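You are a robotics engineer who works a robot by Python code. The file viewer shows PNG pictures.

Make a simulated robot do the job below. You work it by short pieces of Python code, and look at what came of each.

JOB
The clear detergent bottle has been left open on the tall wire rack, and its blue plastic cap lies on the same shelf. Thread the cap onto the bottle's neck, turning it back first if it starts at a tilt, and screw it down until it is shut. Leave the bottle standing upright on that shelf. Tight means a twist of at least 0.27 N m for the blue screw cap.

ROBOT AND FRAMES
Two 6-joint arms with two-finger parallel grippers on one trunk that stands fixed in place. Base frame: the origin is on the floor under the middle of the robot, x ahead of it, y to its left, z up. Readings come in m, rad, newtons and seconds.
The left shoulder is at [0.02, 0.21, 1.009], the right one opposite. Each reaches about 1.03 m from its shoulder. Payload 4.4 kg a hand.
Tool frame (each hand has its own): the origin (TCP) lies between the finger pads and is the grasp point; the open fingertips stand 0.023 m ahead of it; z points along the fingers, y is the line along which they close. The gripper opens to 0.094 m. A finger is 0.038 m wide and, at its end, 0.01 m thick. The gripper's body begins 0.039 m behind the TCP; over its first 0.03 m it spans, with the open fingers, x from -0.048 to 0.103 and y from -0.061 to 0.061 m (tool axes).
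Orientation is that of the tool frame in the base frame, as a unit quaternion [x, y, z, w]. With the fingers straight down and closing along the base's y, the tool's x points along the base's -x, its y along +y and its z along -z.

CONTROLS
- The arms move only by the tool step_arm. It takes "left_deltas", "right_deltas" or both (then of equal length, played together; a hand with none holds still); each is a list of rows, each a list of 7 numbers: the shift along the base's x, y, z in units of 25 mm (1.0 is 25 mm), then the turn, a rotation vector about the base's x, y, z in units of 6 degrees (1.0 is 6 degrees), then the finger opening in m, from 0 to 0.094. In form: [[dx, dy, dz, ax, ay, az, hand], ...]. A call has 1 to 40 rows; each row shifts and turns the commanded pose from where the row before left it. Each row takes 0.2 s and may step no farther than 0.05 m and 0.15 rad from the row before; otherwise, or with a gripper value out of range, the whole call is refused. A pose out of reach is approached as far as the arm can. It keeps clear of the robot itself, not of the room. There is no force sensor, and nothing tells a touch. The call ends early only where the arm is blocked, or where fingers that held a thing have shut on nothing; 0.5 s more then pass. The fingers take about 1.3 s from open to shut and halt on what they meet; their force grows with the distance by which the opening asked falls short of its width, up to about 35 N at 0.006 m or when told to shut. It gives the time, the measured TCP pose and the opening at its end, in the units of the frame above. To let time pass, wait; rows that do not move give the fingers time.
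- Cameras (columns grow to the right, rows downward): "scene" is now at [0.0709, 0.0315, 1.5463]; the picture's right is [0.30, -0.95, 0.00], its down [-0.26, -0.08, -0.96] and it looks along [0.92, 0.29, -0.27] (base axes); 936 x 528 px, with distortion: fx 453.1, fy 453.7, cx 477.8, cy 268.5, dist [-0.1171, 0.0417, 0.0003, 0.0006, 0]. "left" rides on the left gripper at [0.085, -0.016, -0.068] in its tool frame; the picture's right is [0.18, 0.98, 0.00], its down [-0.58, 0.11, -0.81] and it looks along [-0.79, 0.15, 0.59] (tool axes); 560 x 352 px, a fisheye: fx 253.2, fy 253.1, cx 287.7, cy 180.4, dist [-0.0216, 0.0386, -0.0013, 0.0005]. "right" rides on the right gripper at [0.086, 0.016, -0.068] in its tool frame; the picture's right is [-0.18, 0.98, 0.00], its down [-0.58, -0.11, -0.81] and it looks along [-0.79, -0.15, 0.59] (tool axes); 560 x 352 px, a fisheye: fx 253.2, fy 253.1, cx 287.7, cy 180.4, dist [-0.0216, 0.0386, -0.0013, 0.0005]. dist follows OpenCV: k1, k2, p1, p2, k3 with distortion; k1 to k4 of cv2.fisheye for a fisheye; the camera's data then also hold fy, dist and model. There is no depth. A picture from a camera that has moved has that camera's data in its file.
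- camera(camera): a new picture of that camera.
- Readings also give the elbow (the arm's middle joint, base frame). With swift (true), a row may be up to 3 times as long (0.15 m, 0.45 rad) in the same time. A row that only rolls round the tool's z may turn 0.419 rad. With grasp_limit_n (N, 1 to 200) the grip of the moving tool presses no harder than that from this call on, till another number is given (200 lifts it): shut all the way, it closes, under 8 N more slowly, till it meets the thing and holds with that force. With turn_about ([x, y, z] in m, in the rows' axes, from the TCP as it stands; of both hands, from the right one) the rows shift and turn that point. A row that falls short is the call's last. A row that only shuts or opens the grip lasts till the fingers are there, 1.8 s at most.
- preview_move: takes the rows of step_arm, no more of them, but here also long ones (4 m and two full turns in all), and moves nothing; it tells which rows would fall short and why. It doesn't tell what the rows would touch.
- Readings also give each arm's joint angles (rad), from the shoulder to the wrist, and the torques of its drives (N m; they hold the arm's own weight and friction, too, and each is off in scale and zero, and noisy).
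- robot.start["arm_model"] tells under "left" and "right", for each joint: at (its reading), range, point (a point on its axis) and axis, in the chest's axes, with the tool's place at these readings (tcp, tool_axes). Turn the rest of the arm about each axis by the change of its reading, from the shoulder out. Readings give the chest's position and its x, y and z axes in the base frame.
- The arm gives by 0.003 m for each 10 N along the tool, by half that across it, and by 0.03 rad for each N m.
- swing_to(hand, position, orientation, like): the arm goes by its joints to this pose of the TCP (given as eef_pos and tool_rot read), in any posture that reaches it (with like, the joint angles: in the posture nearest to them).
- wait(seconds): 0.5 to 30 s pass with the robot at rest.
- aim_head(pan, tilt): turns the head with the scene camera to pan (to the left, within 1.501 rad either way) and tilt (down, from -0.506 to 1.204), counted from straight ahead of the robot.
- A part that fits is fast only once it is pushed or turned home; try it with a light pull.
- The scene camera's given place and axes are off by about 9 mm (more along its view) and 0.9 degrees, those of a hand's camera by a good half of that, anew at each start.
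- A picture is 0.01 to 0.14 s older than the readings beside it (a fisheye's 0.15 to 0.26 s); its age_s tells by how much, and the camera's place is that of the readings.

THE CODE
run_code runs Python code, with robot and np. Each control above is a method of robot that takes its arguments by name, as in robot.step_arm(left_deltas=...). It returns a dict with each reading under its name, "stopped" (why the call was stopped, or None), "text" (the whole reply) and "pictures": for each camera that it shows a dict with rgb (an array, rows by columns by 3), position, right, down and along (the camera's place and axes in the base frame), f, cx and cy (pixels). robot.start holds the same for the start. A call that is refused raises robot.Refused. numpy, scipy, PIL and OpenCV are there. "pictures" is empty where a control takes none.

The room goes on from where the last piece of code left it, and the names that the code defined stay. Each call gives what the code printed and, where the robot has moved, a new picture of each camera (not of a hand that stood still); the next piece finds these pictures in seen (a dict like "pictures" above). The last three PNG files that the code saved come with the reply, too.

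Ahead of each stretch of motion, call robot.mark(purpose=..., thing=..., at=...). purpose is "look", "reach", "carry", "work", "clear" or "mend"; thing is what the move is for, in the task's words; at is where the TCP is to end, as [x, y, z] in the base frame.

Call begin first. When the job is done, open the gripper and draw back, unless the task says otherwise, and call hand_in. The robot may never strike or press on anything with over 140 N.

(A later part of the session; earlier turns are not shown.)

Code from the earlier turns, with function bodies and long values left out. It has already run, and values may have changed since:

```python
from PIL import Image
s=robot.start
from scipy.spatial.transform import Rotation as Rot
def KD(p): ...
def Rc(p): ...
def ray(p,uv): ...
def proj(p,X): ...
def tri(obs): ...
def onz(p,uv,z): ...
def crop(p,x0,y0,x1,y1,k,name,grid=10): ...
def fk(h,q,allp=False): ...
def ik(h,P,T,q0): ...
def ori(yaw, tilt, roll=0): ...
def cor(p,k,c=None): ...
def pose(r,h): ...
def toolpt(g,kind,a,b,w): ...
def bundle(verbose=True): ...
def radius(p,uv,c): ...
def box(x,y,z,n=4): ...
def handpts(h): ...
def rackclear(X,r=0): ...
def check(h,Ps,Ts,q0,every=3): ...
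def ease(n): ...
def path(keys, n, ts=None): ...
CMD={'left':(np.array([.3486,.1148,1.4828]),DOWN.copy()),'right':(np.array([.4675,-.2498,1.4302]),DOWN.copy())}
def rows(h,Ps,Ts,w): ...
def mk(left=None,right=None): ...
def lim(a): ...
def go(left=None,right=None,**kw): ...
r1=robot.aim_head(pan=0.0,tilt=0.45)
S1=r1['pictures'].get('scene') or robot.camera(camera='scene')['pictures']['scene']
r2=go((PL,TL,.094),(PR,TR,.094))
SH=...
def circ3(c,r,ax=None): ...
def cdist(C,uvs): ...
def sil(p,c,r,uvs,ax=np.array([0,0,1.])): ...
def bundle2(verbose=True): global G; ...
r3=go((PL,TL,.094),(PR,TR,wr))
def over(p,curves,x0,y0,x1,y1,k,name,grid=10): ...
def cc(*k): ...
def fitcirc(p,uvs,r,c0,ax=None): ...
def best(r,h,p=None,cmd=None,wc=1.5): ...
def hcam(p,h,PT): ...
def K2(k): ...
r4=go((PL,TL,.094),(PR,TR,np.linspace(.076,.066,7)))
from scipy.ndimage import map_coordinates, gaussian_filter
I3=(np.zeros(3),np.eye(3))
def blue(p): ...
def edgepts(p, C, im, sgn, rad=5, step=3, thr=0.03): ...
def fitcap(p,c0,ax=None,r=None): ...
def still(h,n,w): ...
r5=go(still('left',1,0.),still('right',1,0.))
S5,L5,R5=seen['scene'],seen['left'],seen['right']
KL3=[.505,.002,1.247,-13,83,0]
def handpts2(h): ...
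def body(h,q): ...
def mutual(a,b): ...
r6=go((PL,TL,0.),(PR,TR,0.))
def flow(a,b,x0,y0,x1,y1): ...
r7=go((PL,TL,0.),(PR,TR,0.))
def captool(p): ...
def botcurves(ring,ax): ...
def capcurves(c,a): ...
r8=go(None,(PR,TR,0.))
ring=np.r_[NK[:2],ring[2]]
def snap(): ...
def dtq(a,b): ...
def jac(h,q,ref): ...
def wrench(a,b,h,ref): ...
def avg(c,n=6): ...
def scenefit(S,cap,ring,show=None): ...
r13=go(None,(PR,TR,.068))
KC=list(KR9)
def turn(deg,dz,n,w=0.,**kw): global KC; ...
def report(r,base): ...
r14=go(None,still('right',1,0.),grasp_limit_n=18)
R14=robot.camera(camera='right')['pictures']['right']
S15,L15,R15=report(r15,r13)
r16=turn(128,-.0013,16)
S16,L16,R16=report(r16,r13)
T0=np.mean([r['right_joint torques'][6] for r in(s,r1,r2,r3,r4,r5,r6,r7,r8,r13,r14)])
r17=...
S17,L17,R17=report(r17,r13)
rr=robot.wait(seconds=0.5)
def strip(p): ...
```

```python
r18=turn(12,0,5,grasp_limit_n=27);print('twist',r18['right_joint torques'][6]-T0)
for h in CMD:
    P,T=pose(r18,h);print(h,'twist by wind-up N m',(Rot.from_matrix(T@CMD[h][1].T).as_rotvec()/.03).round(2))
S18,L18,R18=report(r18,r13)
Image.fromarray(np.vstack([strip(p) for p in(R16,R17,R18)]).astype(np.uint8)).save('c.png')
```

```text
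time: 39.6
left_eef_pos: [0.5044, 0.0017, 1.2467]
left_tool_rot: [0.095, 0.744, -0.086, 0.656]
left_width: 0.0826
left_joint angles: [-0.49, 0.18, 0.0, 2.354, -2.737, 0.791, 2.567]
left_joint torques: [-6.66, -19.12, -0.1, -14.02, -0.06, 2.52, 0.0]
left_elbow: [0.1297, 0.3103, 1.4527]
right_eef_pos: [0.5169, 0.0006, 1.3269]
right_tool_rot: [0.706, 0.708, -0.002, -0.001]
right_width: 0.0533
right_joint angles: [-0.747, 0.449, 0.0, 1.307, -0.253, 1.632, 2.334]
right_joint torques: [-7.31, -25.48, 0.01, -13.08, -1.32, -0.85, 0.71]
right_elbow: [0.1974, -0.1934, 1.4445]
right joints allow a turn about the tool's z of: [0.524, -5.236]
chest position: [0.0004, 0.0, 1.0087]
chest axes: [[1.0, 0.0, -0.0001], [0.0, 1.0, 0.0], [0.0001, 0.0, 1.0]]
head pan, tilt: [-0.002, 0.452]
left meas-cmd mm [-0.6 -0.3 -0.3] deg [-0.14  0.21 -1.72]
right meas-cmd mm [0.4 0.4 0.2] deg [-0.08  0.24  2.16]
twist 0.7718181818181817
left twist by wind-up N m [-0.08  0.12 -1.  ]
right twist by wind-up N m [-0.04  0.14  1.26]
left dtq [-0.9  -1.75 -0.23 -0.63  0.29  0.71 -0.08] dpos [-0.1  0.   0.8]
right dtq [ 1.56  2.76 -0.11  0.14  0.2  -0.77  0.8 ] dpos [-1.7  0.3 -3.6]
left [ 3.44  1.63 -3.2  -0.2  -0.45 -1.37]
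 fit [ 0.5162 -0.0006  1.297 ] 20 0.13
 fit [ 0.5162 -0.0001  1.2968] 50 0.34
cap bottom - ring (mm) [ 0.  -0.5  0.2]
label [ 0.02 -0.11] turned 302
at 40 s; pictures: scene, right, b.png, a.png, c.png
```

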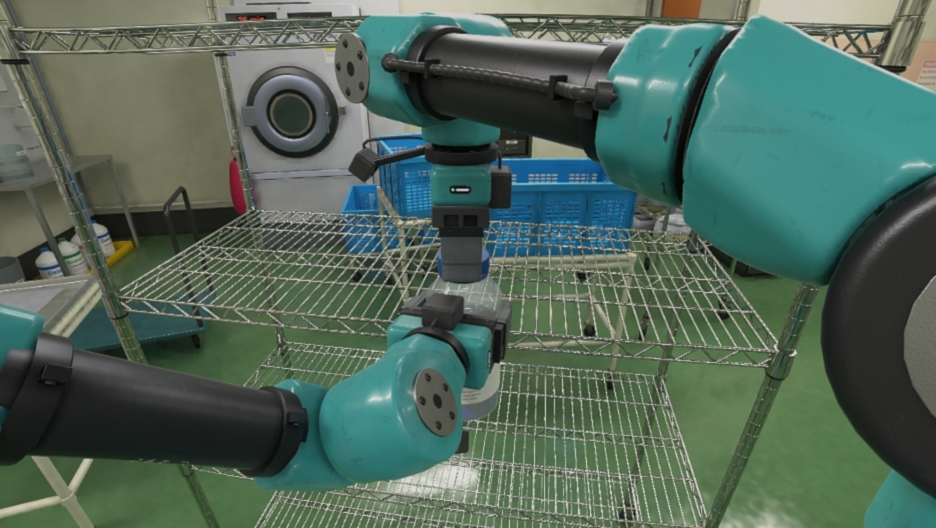

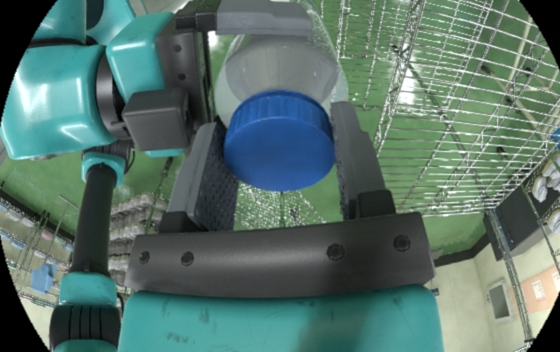

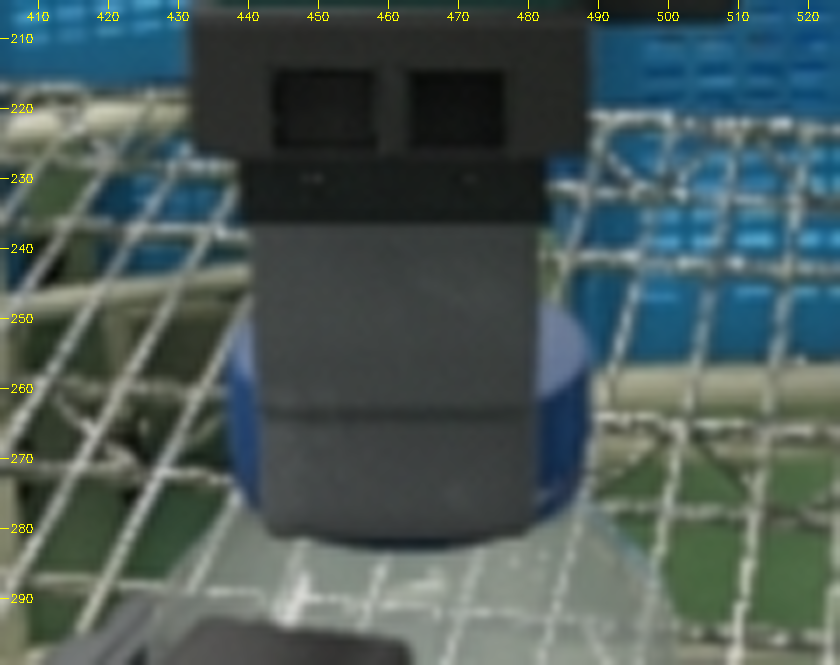

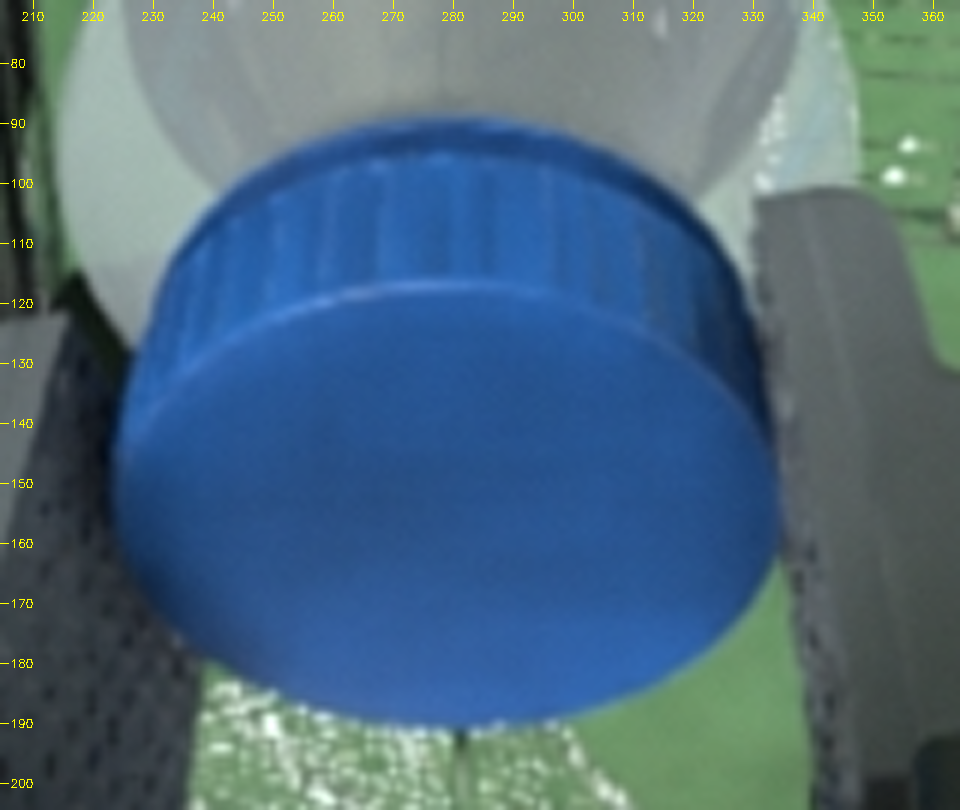

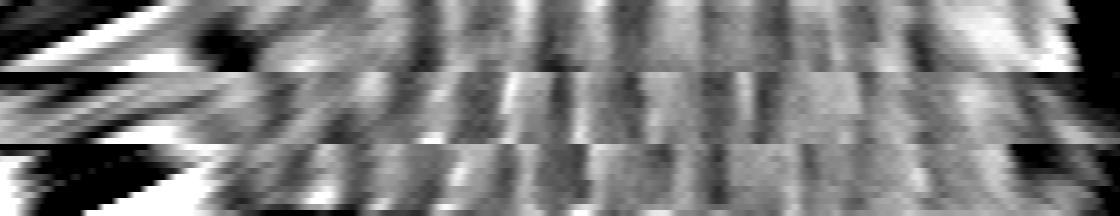

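```python
KE=[.46,-.21,1.41,30,0,KC[5]]
PR,TR=path([KC,[KC[0],KC[1]-.002,KC[2]+.035,30,0,KC[5]],[.503,-.07,1.395,30,0,KC[5]],KE],12,[0,.27,.58,1])
PR=np.vstack([[KC[:3]],PR]);TR=[ori(*KC[3:])]+TR
qr=check('right',PR,TR,r18['right_joint angles']);print(np.round([mutual(np.array(r18['left_joint angles']),y) for y in qr],3));lim(mk(None,(PR,TR,.075)))
robot.mark(purpose='clear',thing='blue cap',at=KE[:3])
r19=go(None,(PR,TR,.075))
S19=avg('scene');crop(S19,425,230,500,295,14,'b.png');scenefit(S19,np.r_[ring[0],0,1.3195],ring);
```

```text
0 [0.517 0.    1.327] [-0.75  0.45  0.    1.31 -0.25  1.62  2.37] e 0.0 clr [0.095 0.206 0.374] elb [ 0.2  -0.2   1.44]
3 [ 0.517 -0.001  1.352] [-0.76  0.46  0.    1.23 -0.25  1.7   2.36] e 0.0 clr [0.095 0.229 0.375] elb [ 0.2  -0.19  1.44]
6 [ 0.508 -0.047  1.389] [-0.73  0.4   0.    1.18 -0.27  1.79  2.31] e 0.0 clr [0.091 0.263 0.347] elb [ 0.19 -0.21  1.45]
9 [ 0.484 -0.138  1.406] [-0.64  0.26  0.    1.27 -0.29  1.81  2.21] e 0.0 clr [0.102 0.283 0.277] elb [ 0.15 -0.27  1.46]
12 [ 0.46 -0.21  1.41] [-0.56  0.15  0.    1.35 -0.3   1.82  2.12] e 0.0 clr [0.115 0.292 0.214] elb [ 0.12 -0.31  1.46]
[0.004 0.01  0.018 0.029 0.04  0.053 0.067 0.087 0.108 0.128 0.148 0.167 0.182]
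right_deltas 13 max step 0.0325 rot 0.0
time: 42.9
left_eef_pos: [0.5046, 0.0018, 1.2458]
left_tool_rot: [0.085, 0.744, -0.075, 0.658]
left_width: 0.0826
left_joint angles: [-0.508, 0.185, 0.0, 2.361, -2.686, 0.827, 2.541]
left_joint torques: [-6.59, -17.11, 0.22, -12.97, -0.24, 1.94, 0.11]
left_elbow: [0.1333, 0.304, 1.4566]
right_eef_pos: [0.461, -0.2106, 1.4076]
right_tool_rot: [0.72, 0.694, 0.001, 0.002]
right_width: 0.0749
right_joint angles: [-0.56, 0.152, 0.0, 1.354, -0.309, 1.813, 2.119]
right_joint torques: [-7.25, -15.77, 0.0, -12.23, -1.58, -0.1, -0.04]
right_elbow: [0.117, -0.308, 1.4569]
right joints allow a turn about the tool's z of: [0.873, -5.061]
chest position: [0.0005, 0.0, 1.0087]
chest axes: [[1.0, 0.0001, -0.0001], [-0.0001, 1.0, 0.0], [0.0001, 0.0, 1.0]]
head pan, tilt: [-0.002, 0.452]
left meas-cmd mm [-0.4 -0.2 -1.2] deg [ 0.02  0.02 -0.02]
right meas-cmd mm [ 1.  -0.6 -2.4] deg [-0.09 -0.24 -0.11]
 fit [ 0.5162 -0.0003  1.3029] 63 0.03
 fit [ 0.5162 -0.0001  1.297 ] 95 0.2
cap bottom - ring (mm) [ 0.  -0.2  5.9]
at 43 s; pictures: scene, right, b.png
```

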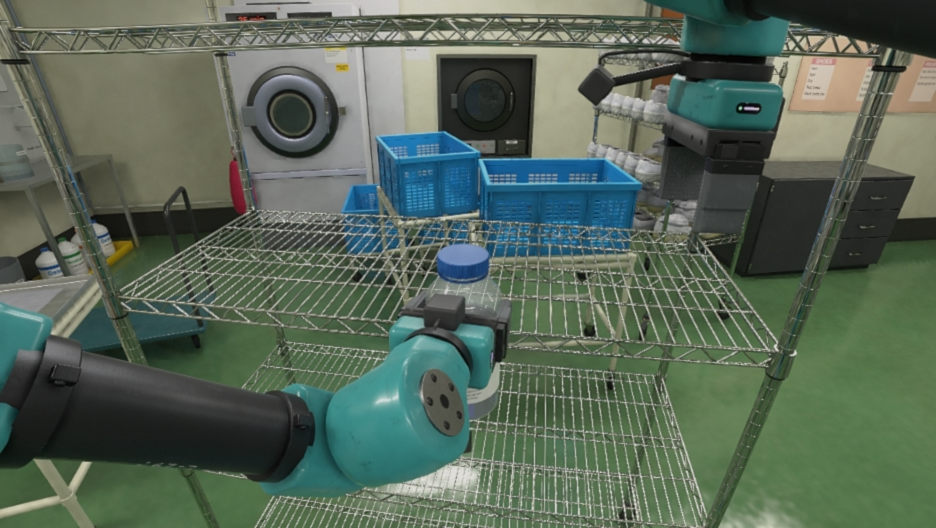

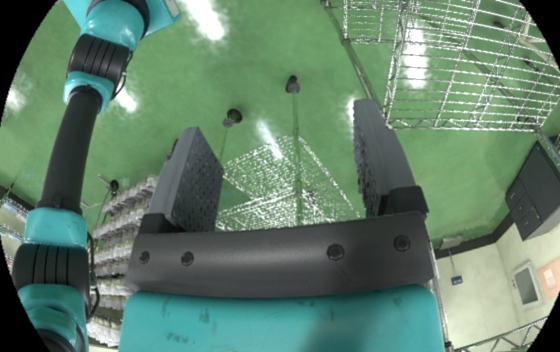

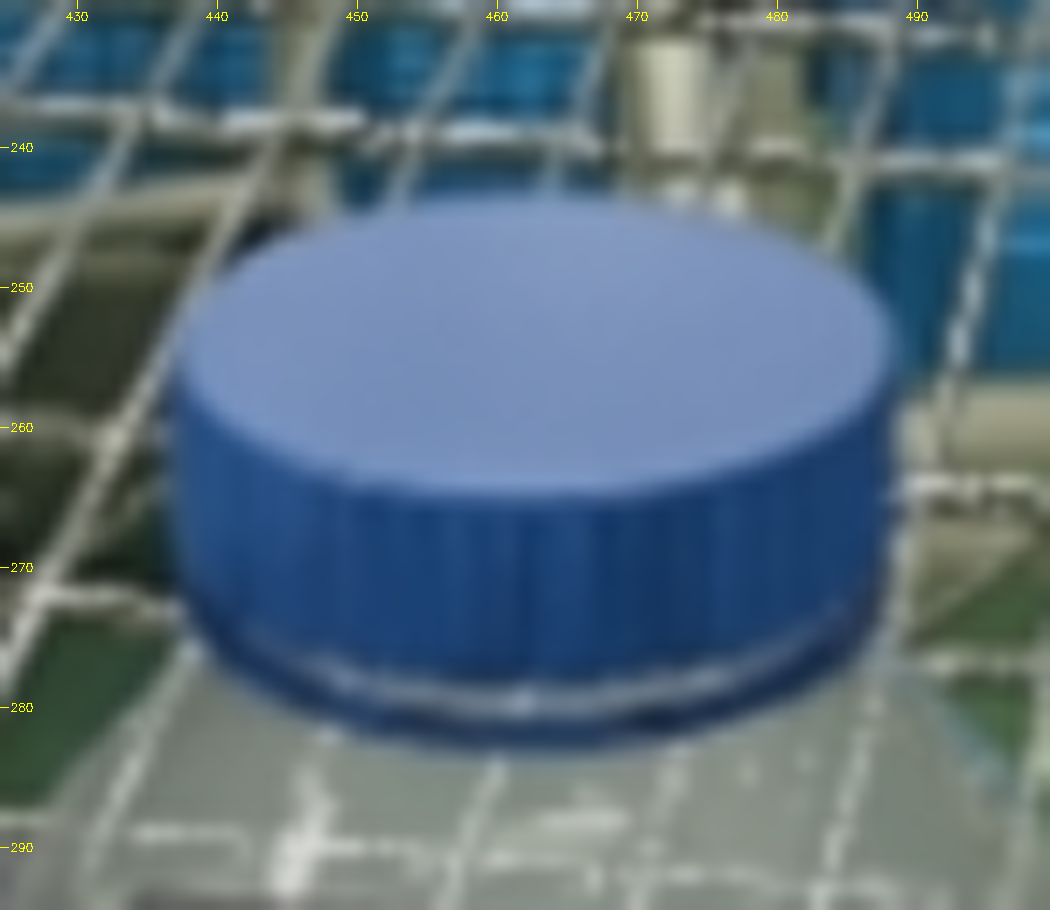

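```python
print('label',flow(L5,robot.camera(camera='left')['pictures']['left'],210,70,400,135))
KP=[.9055,.0566,1.2498,0,83,0]
PL,TL=path([KL3,[.58,.014,1.272,-10,83,0],[.74,.038,1.277,-4,83,0],[.89,.056,1.271,0,83,0],[.9052,.0566,1.258,0,83,0],KP],27,[0,.2,.48,.8,.91,1])
ql=check('left',PL,TL,r19['left_joint angles'],4);print(np.round([mutual(x,np.array(r19['right_joint angles'])) for x in ql],3));lim(mk((PL,TL,0.)))
robot.mark(purpose='carry',thing='detergent bottle, back onto the shelf',at=KP[:3])
r20=go((PL,TL,0.),grasp_limit_n=200);dtq(r5,r20)
```

```text
label [ 0.02 -0.29]
0 [0.51  0.003 1.25 ] [-0.5   0.19  0.    2.35 -2.68  0.82  2.53] e 0.0 clr [0.273 0.174 0.405] elb [0.13 0.31 1.45]
4 [0.55  0.009 1.266] [-0.47  0.22  0.    2.24 -2.66  0.76  2.49] e 0.0 clr [0.242 0.16  0.406] elb [0.15 0.3  1.45]
8 [0.627 0.021 1.275] [-0.4   0.32  0.    2.06 -2.65  0.7   2.46] e 0.0 clr [0.203 0.125 0.419] elb [0.19 0.29 1.44]
12 [0.738 0.038 1.277] [-0.33  0.5   0.    1.76 -2.6   0.61  2.37] e 0.0 clr [0.171 0.043 0.445] elb [0.26 0.27 1.41]
16 [0.841 0.051 1.275] [-0.28  0.68  0.    1.43 -2.48  0.51  2.23] e 0.0 clr [0.149 0.041 0.458] elb [0.33 0.24 1.36]
20 [0.897 0.056 1.268] [-0.26  0.81  0.    1.21 -2.38  0.45  2.12] e 0.0 clr [0.153 0.034 0.47 ] elb [0.37 0.22 1.32]
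24 [0.905 0.057 1.253] [-0.25  0.84  0.    1.19 -2.41  0.44  2.15] e 0.0 clr [0.166 0.019 0.472] elb [0.38 0.22 1.31]
26 [0.906 0.057 1.25 ] [-0.25  0.84  0.    1.2  -2.43  0.45  2.16] e 0.0 clr [0.169 0.015 0.472] elb [0.38 0.22 1.31]
[0.177 0.173 0.167 0.16  0.152 0.146 0.141 0.137 0.135 0.136 0.137 0.139 0.144 0.152 0.163 0.177 0.191 0.205 0.216 0.224 0.229 0.233 0.237 0.238 0.239 0.24
 0.241]
left_deltas 27 max step 0.029 rot 0.019
time: 48.7
left_eef_pos: [0.905, 0.0569, 1.2493]
left_tool_rot: [0.001, 0.749, 0.0, 0.662]
left_width: 0.0826
left_joint angles: [-0.248, 0.836, 0.0, 1.201, -2.421, 0.449, 2.152]
left_joint torques: [-14.42, -42.08, -0.14, -14.36, -0.11, 1.09, 0.01]
left_elbow: [0.3818, 0.22, 1.3055]
right_eef_pos: [0.461, -0.2102, 1.4077]
right_tool_rot: [0.72, 0.694, 0.0, 0.003]
right_width: 0.0749
right_joint angles: [-0.562, 0.154, 0.0, 1.354, -0.309, 1.813, 2.119]
right_joint torques: [-6.47, -15.77, 0.0, -12.0, -1.46, -0.19, -0.06]
right_elbow: [0.117, -0.308, 1.4569]
left joints allow a turn about the tool's z of: [5.061, -0.873]
chest position: [0.0005, 0.0, 1.0087]
chest axes: [[1.0, 0.0, -0.0001], [0.0, 1.0, 0.0], [0.0001, 0.0, 1.0]]
head pan, tilt: [-0.002, 0.452]
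left meas-cmd mm [-0.5  0.3 -0.5] deg [ 0.08  0.06 -0.09]
right meas-cmd mm [ 1.  -0.2 -2.3] deg [-0.25 -0.24 -0.11]
left dtq [-1.94 -5.19 -0.44 -2.69 -0.23  0.47 -0.04] dpos [-0.2  1.9 -0.9]
right dtq [11.69 36.21 -0.04  2.01  0.27  0.82  0.02] dpos [-481.   -97.5  257.8]
at 49 s; pictures: scene, left
```

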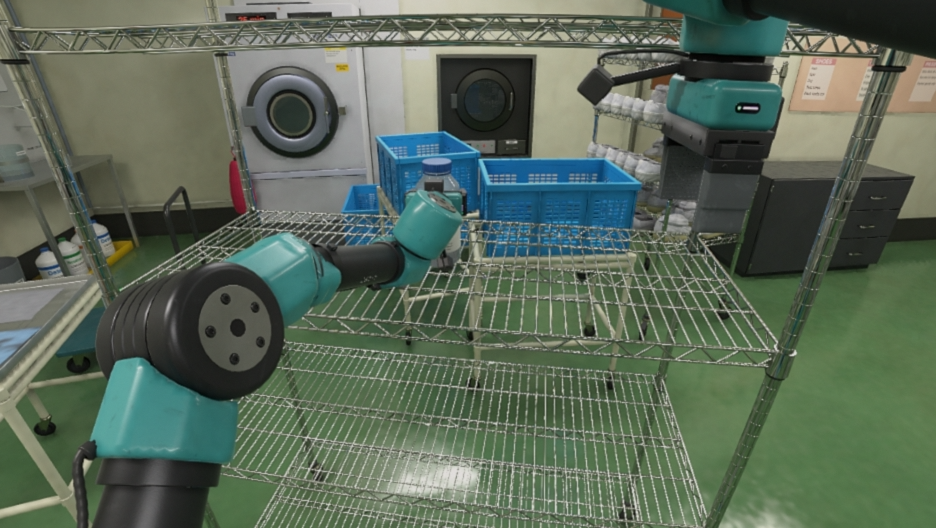

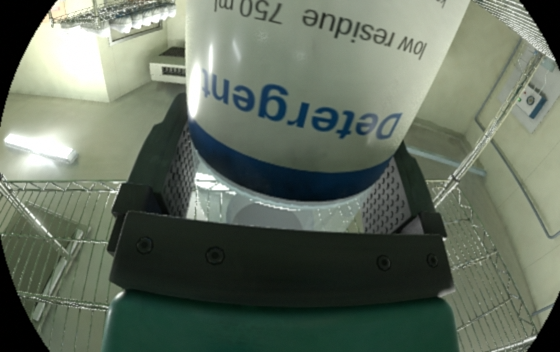

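```python
KP2=[.9055,.0566,1.2478,0,83,0]
PL,TL=path([KP,KP2],2);r21=go((PL,TL,0.));d=np.array(r21['left_joint torques'])-r20['left_joint torques'];print(d)
if d[1]>2 and d[3]>1:
    KF=[.58,.075,1.30,0,83,0]
    PL,TL=path([KP2,[.845,.0566,1.254,0,83,0],[.80,.0566,1.262,0,83,0],KF],17,[0,.3,.44,1])
    PL=np.vstack([[KP2[:3]],PL]);TL=[ori(*KP2[3:])]+TL
    robot.mark(purpose='clear',thing='detergent bottle',at=KF[:3])
    r22=go((PL,TL,.094))
    S22=avg('scene');a=crop(S22,400,145,480,280,7,'a.png');b=crop(S1,400,145,480,280,7,'a.png');Image.fromarray(np.hstack([b,a])).save('a.png')
```

```text
time: 49.2
left_eef_pos: [0.9047, 0.0569, 1.2492]
left_tool_rot: [0.0, 0.749, 0.001, 0.663]
left_width: 0.0826
left_joint angles: [-0.246, 0.836, 0.0, 1.203, -2.428, 0.449, 2.157]
left_joint torques: [-11.55, -37.26, -0.04, -11.54, 0.09, 0.59, 0.17]
left_elbow: [0.3834, 0.222, 1.3073]
right_eef_pos: [0.4609, -0.2102, 1.4077]
right_tool_rot: [0.72, 0.694, 0.0, 0.003]
right_width: 0.0749
right_joint angles: [-0.562, 0.154, 0.0, 1.354, -0.309, 1.813, 2.119]
right_joint torques: [-6.61, -15.68, 0.02, -12.02, -1.46, -0.2, -0.07]
right_elbow: [0.117, -0.308, 1.4569]
left joints allow a turn about the tool's z of: [5.061, -0.873]
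chest position: [0.0004, 0.0, 1.0087]
chest axes: [[1.0, -0.0001, 0.0], [0.0001, 1.0, 0.0], [0.0, 0.0, 1.0]]
head pan, tilt: [-0.002, 0.452]
left meas-cmd mm [-0.8  0.3  1.4] deg [ 0.09 -0.03  0.08]
right meas-cmd mm [ 0.9 -0.2 -2.3] deg [-0.25 -0.24 -0.11]
[ 2.87  4.82  0.1   2.82  0.2  -0.5   0.16]
time: 53.5
left_eef_pos: [0.579, 0.0762, 1.2989]
left_tool_rot: [0.0, 0.748, 0.001, 0.663]
left_width: 0.0941
left_joint angles: [-0.424, 0.182, 0.0, 2.187, -2.464, 0.794, 2.33]
left_joint torques: [-6.24, -16.33, -0.02, -10.68, -0.09, 0.64, 0.02]
left_elbow: [0.1339, 0.318, 1.4539]
right_eef_pos: [0.461, -0.2102, 1.4077]
right_tool_rot: [0.72, 0.694, 0.0, 0.003]
right_width: 0.0749
right_joint angles: [-0.562, 0.154, 0.0, 1.353, -0.309, 1.813, 2.119]
right_joint torques: [-6.83, -16.17, 0.01, -11.67, -1.5, -0.21, -0.06]
right_elbow: [0.117, -0.308, 1.4569]
left joints allow a turn about the tool's z of: [5.236, -0.698]
chest position: [0.0004, 0.0, 1.0087]
chest axes: [[1.0, 0.0, 0.0], [0.0, 1.0, 0.0], [0.0, 0.0, 1.0]]
head pan, tilt: [-0.002, 0.452]
left meas-cmd mm [-1.   1.2 -1.1] deg [ 0.09 -0.11  0.08]
right meas-cmd mm [ 1.  -0.2 -2.3] deg [-0.25 -0.24 -0.11]
at 54 s; pictures: scene, left, a.png
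```

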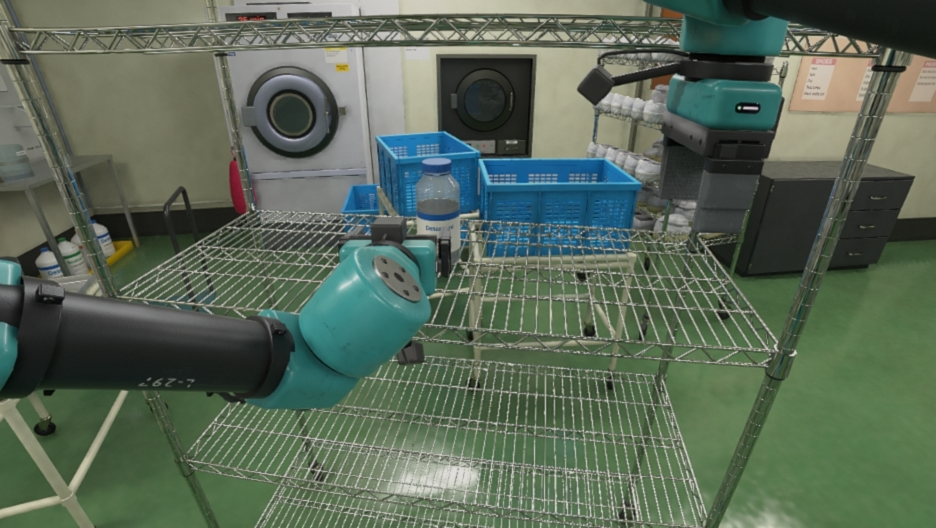

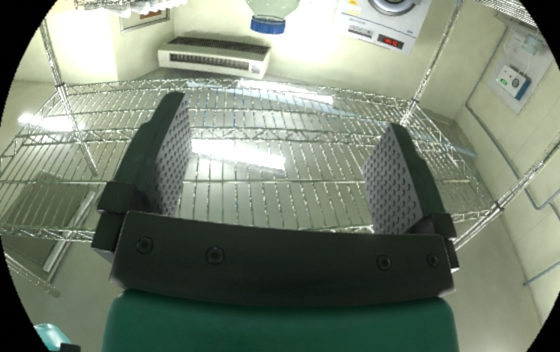

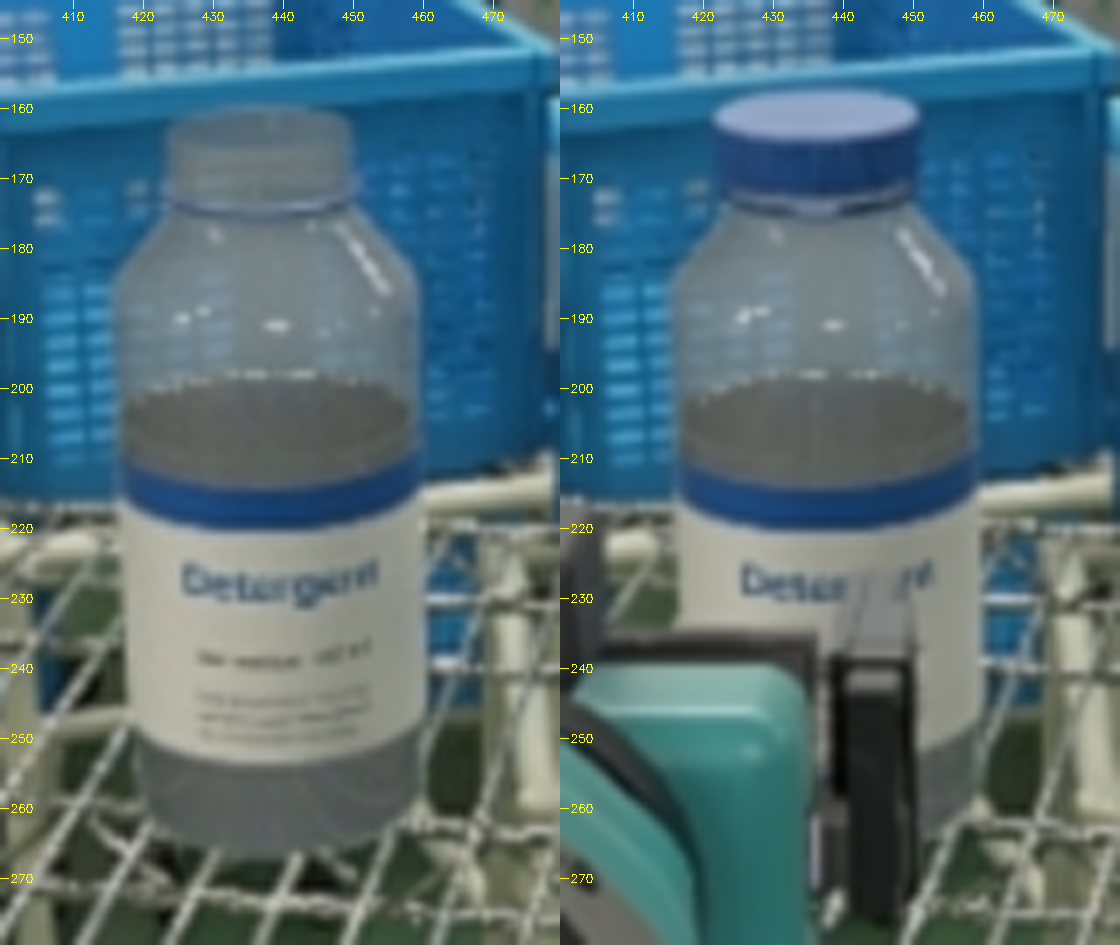

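Request:
hand_in()

```text
Handed in.
```

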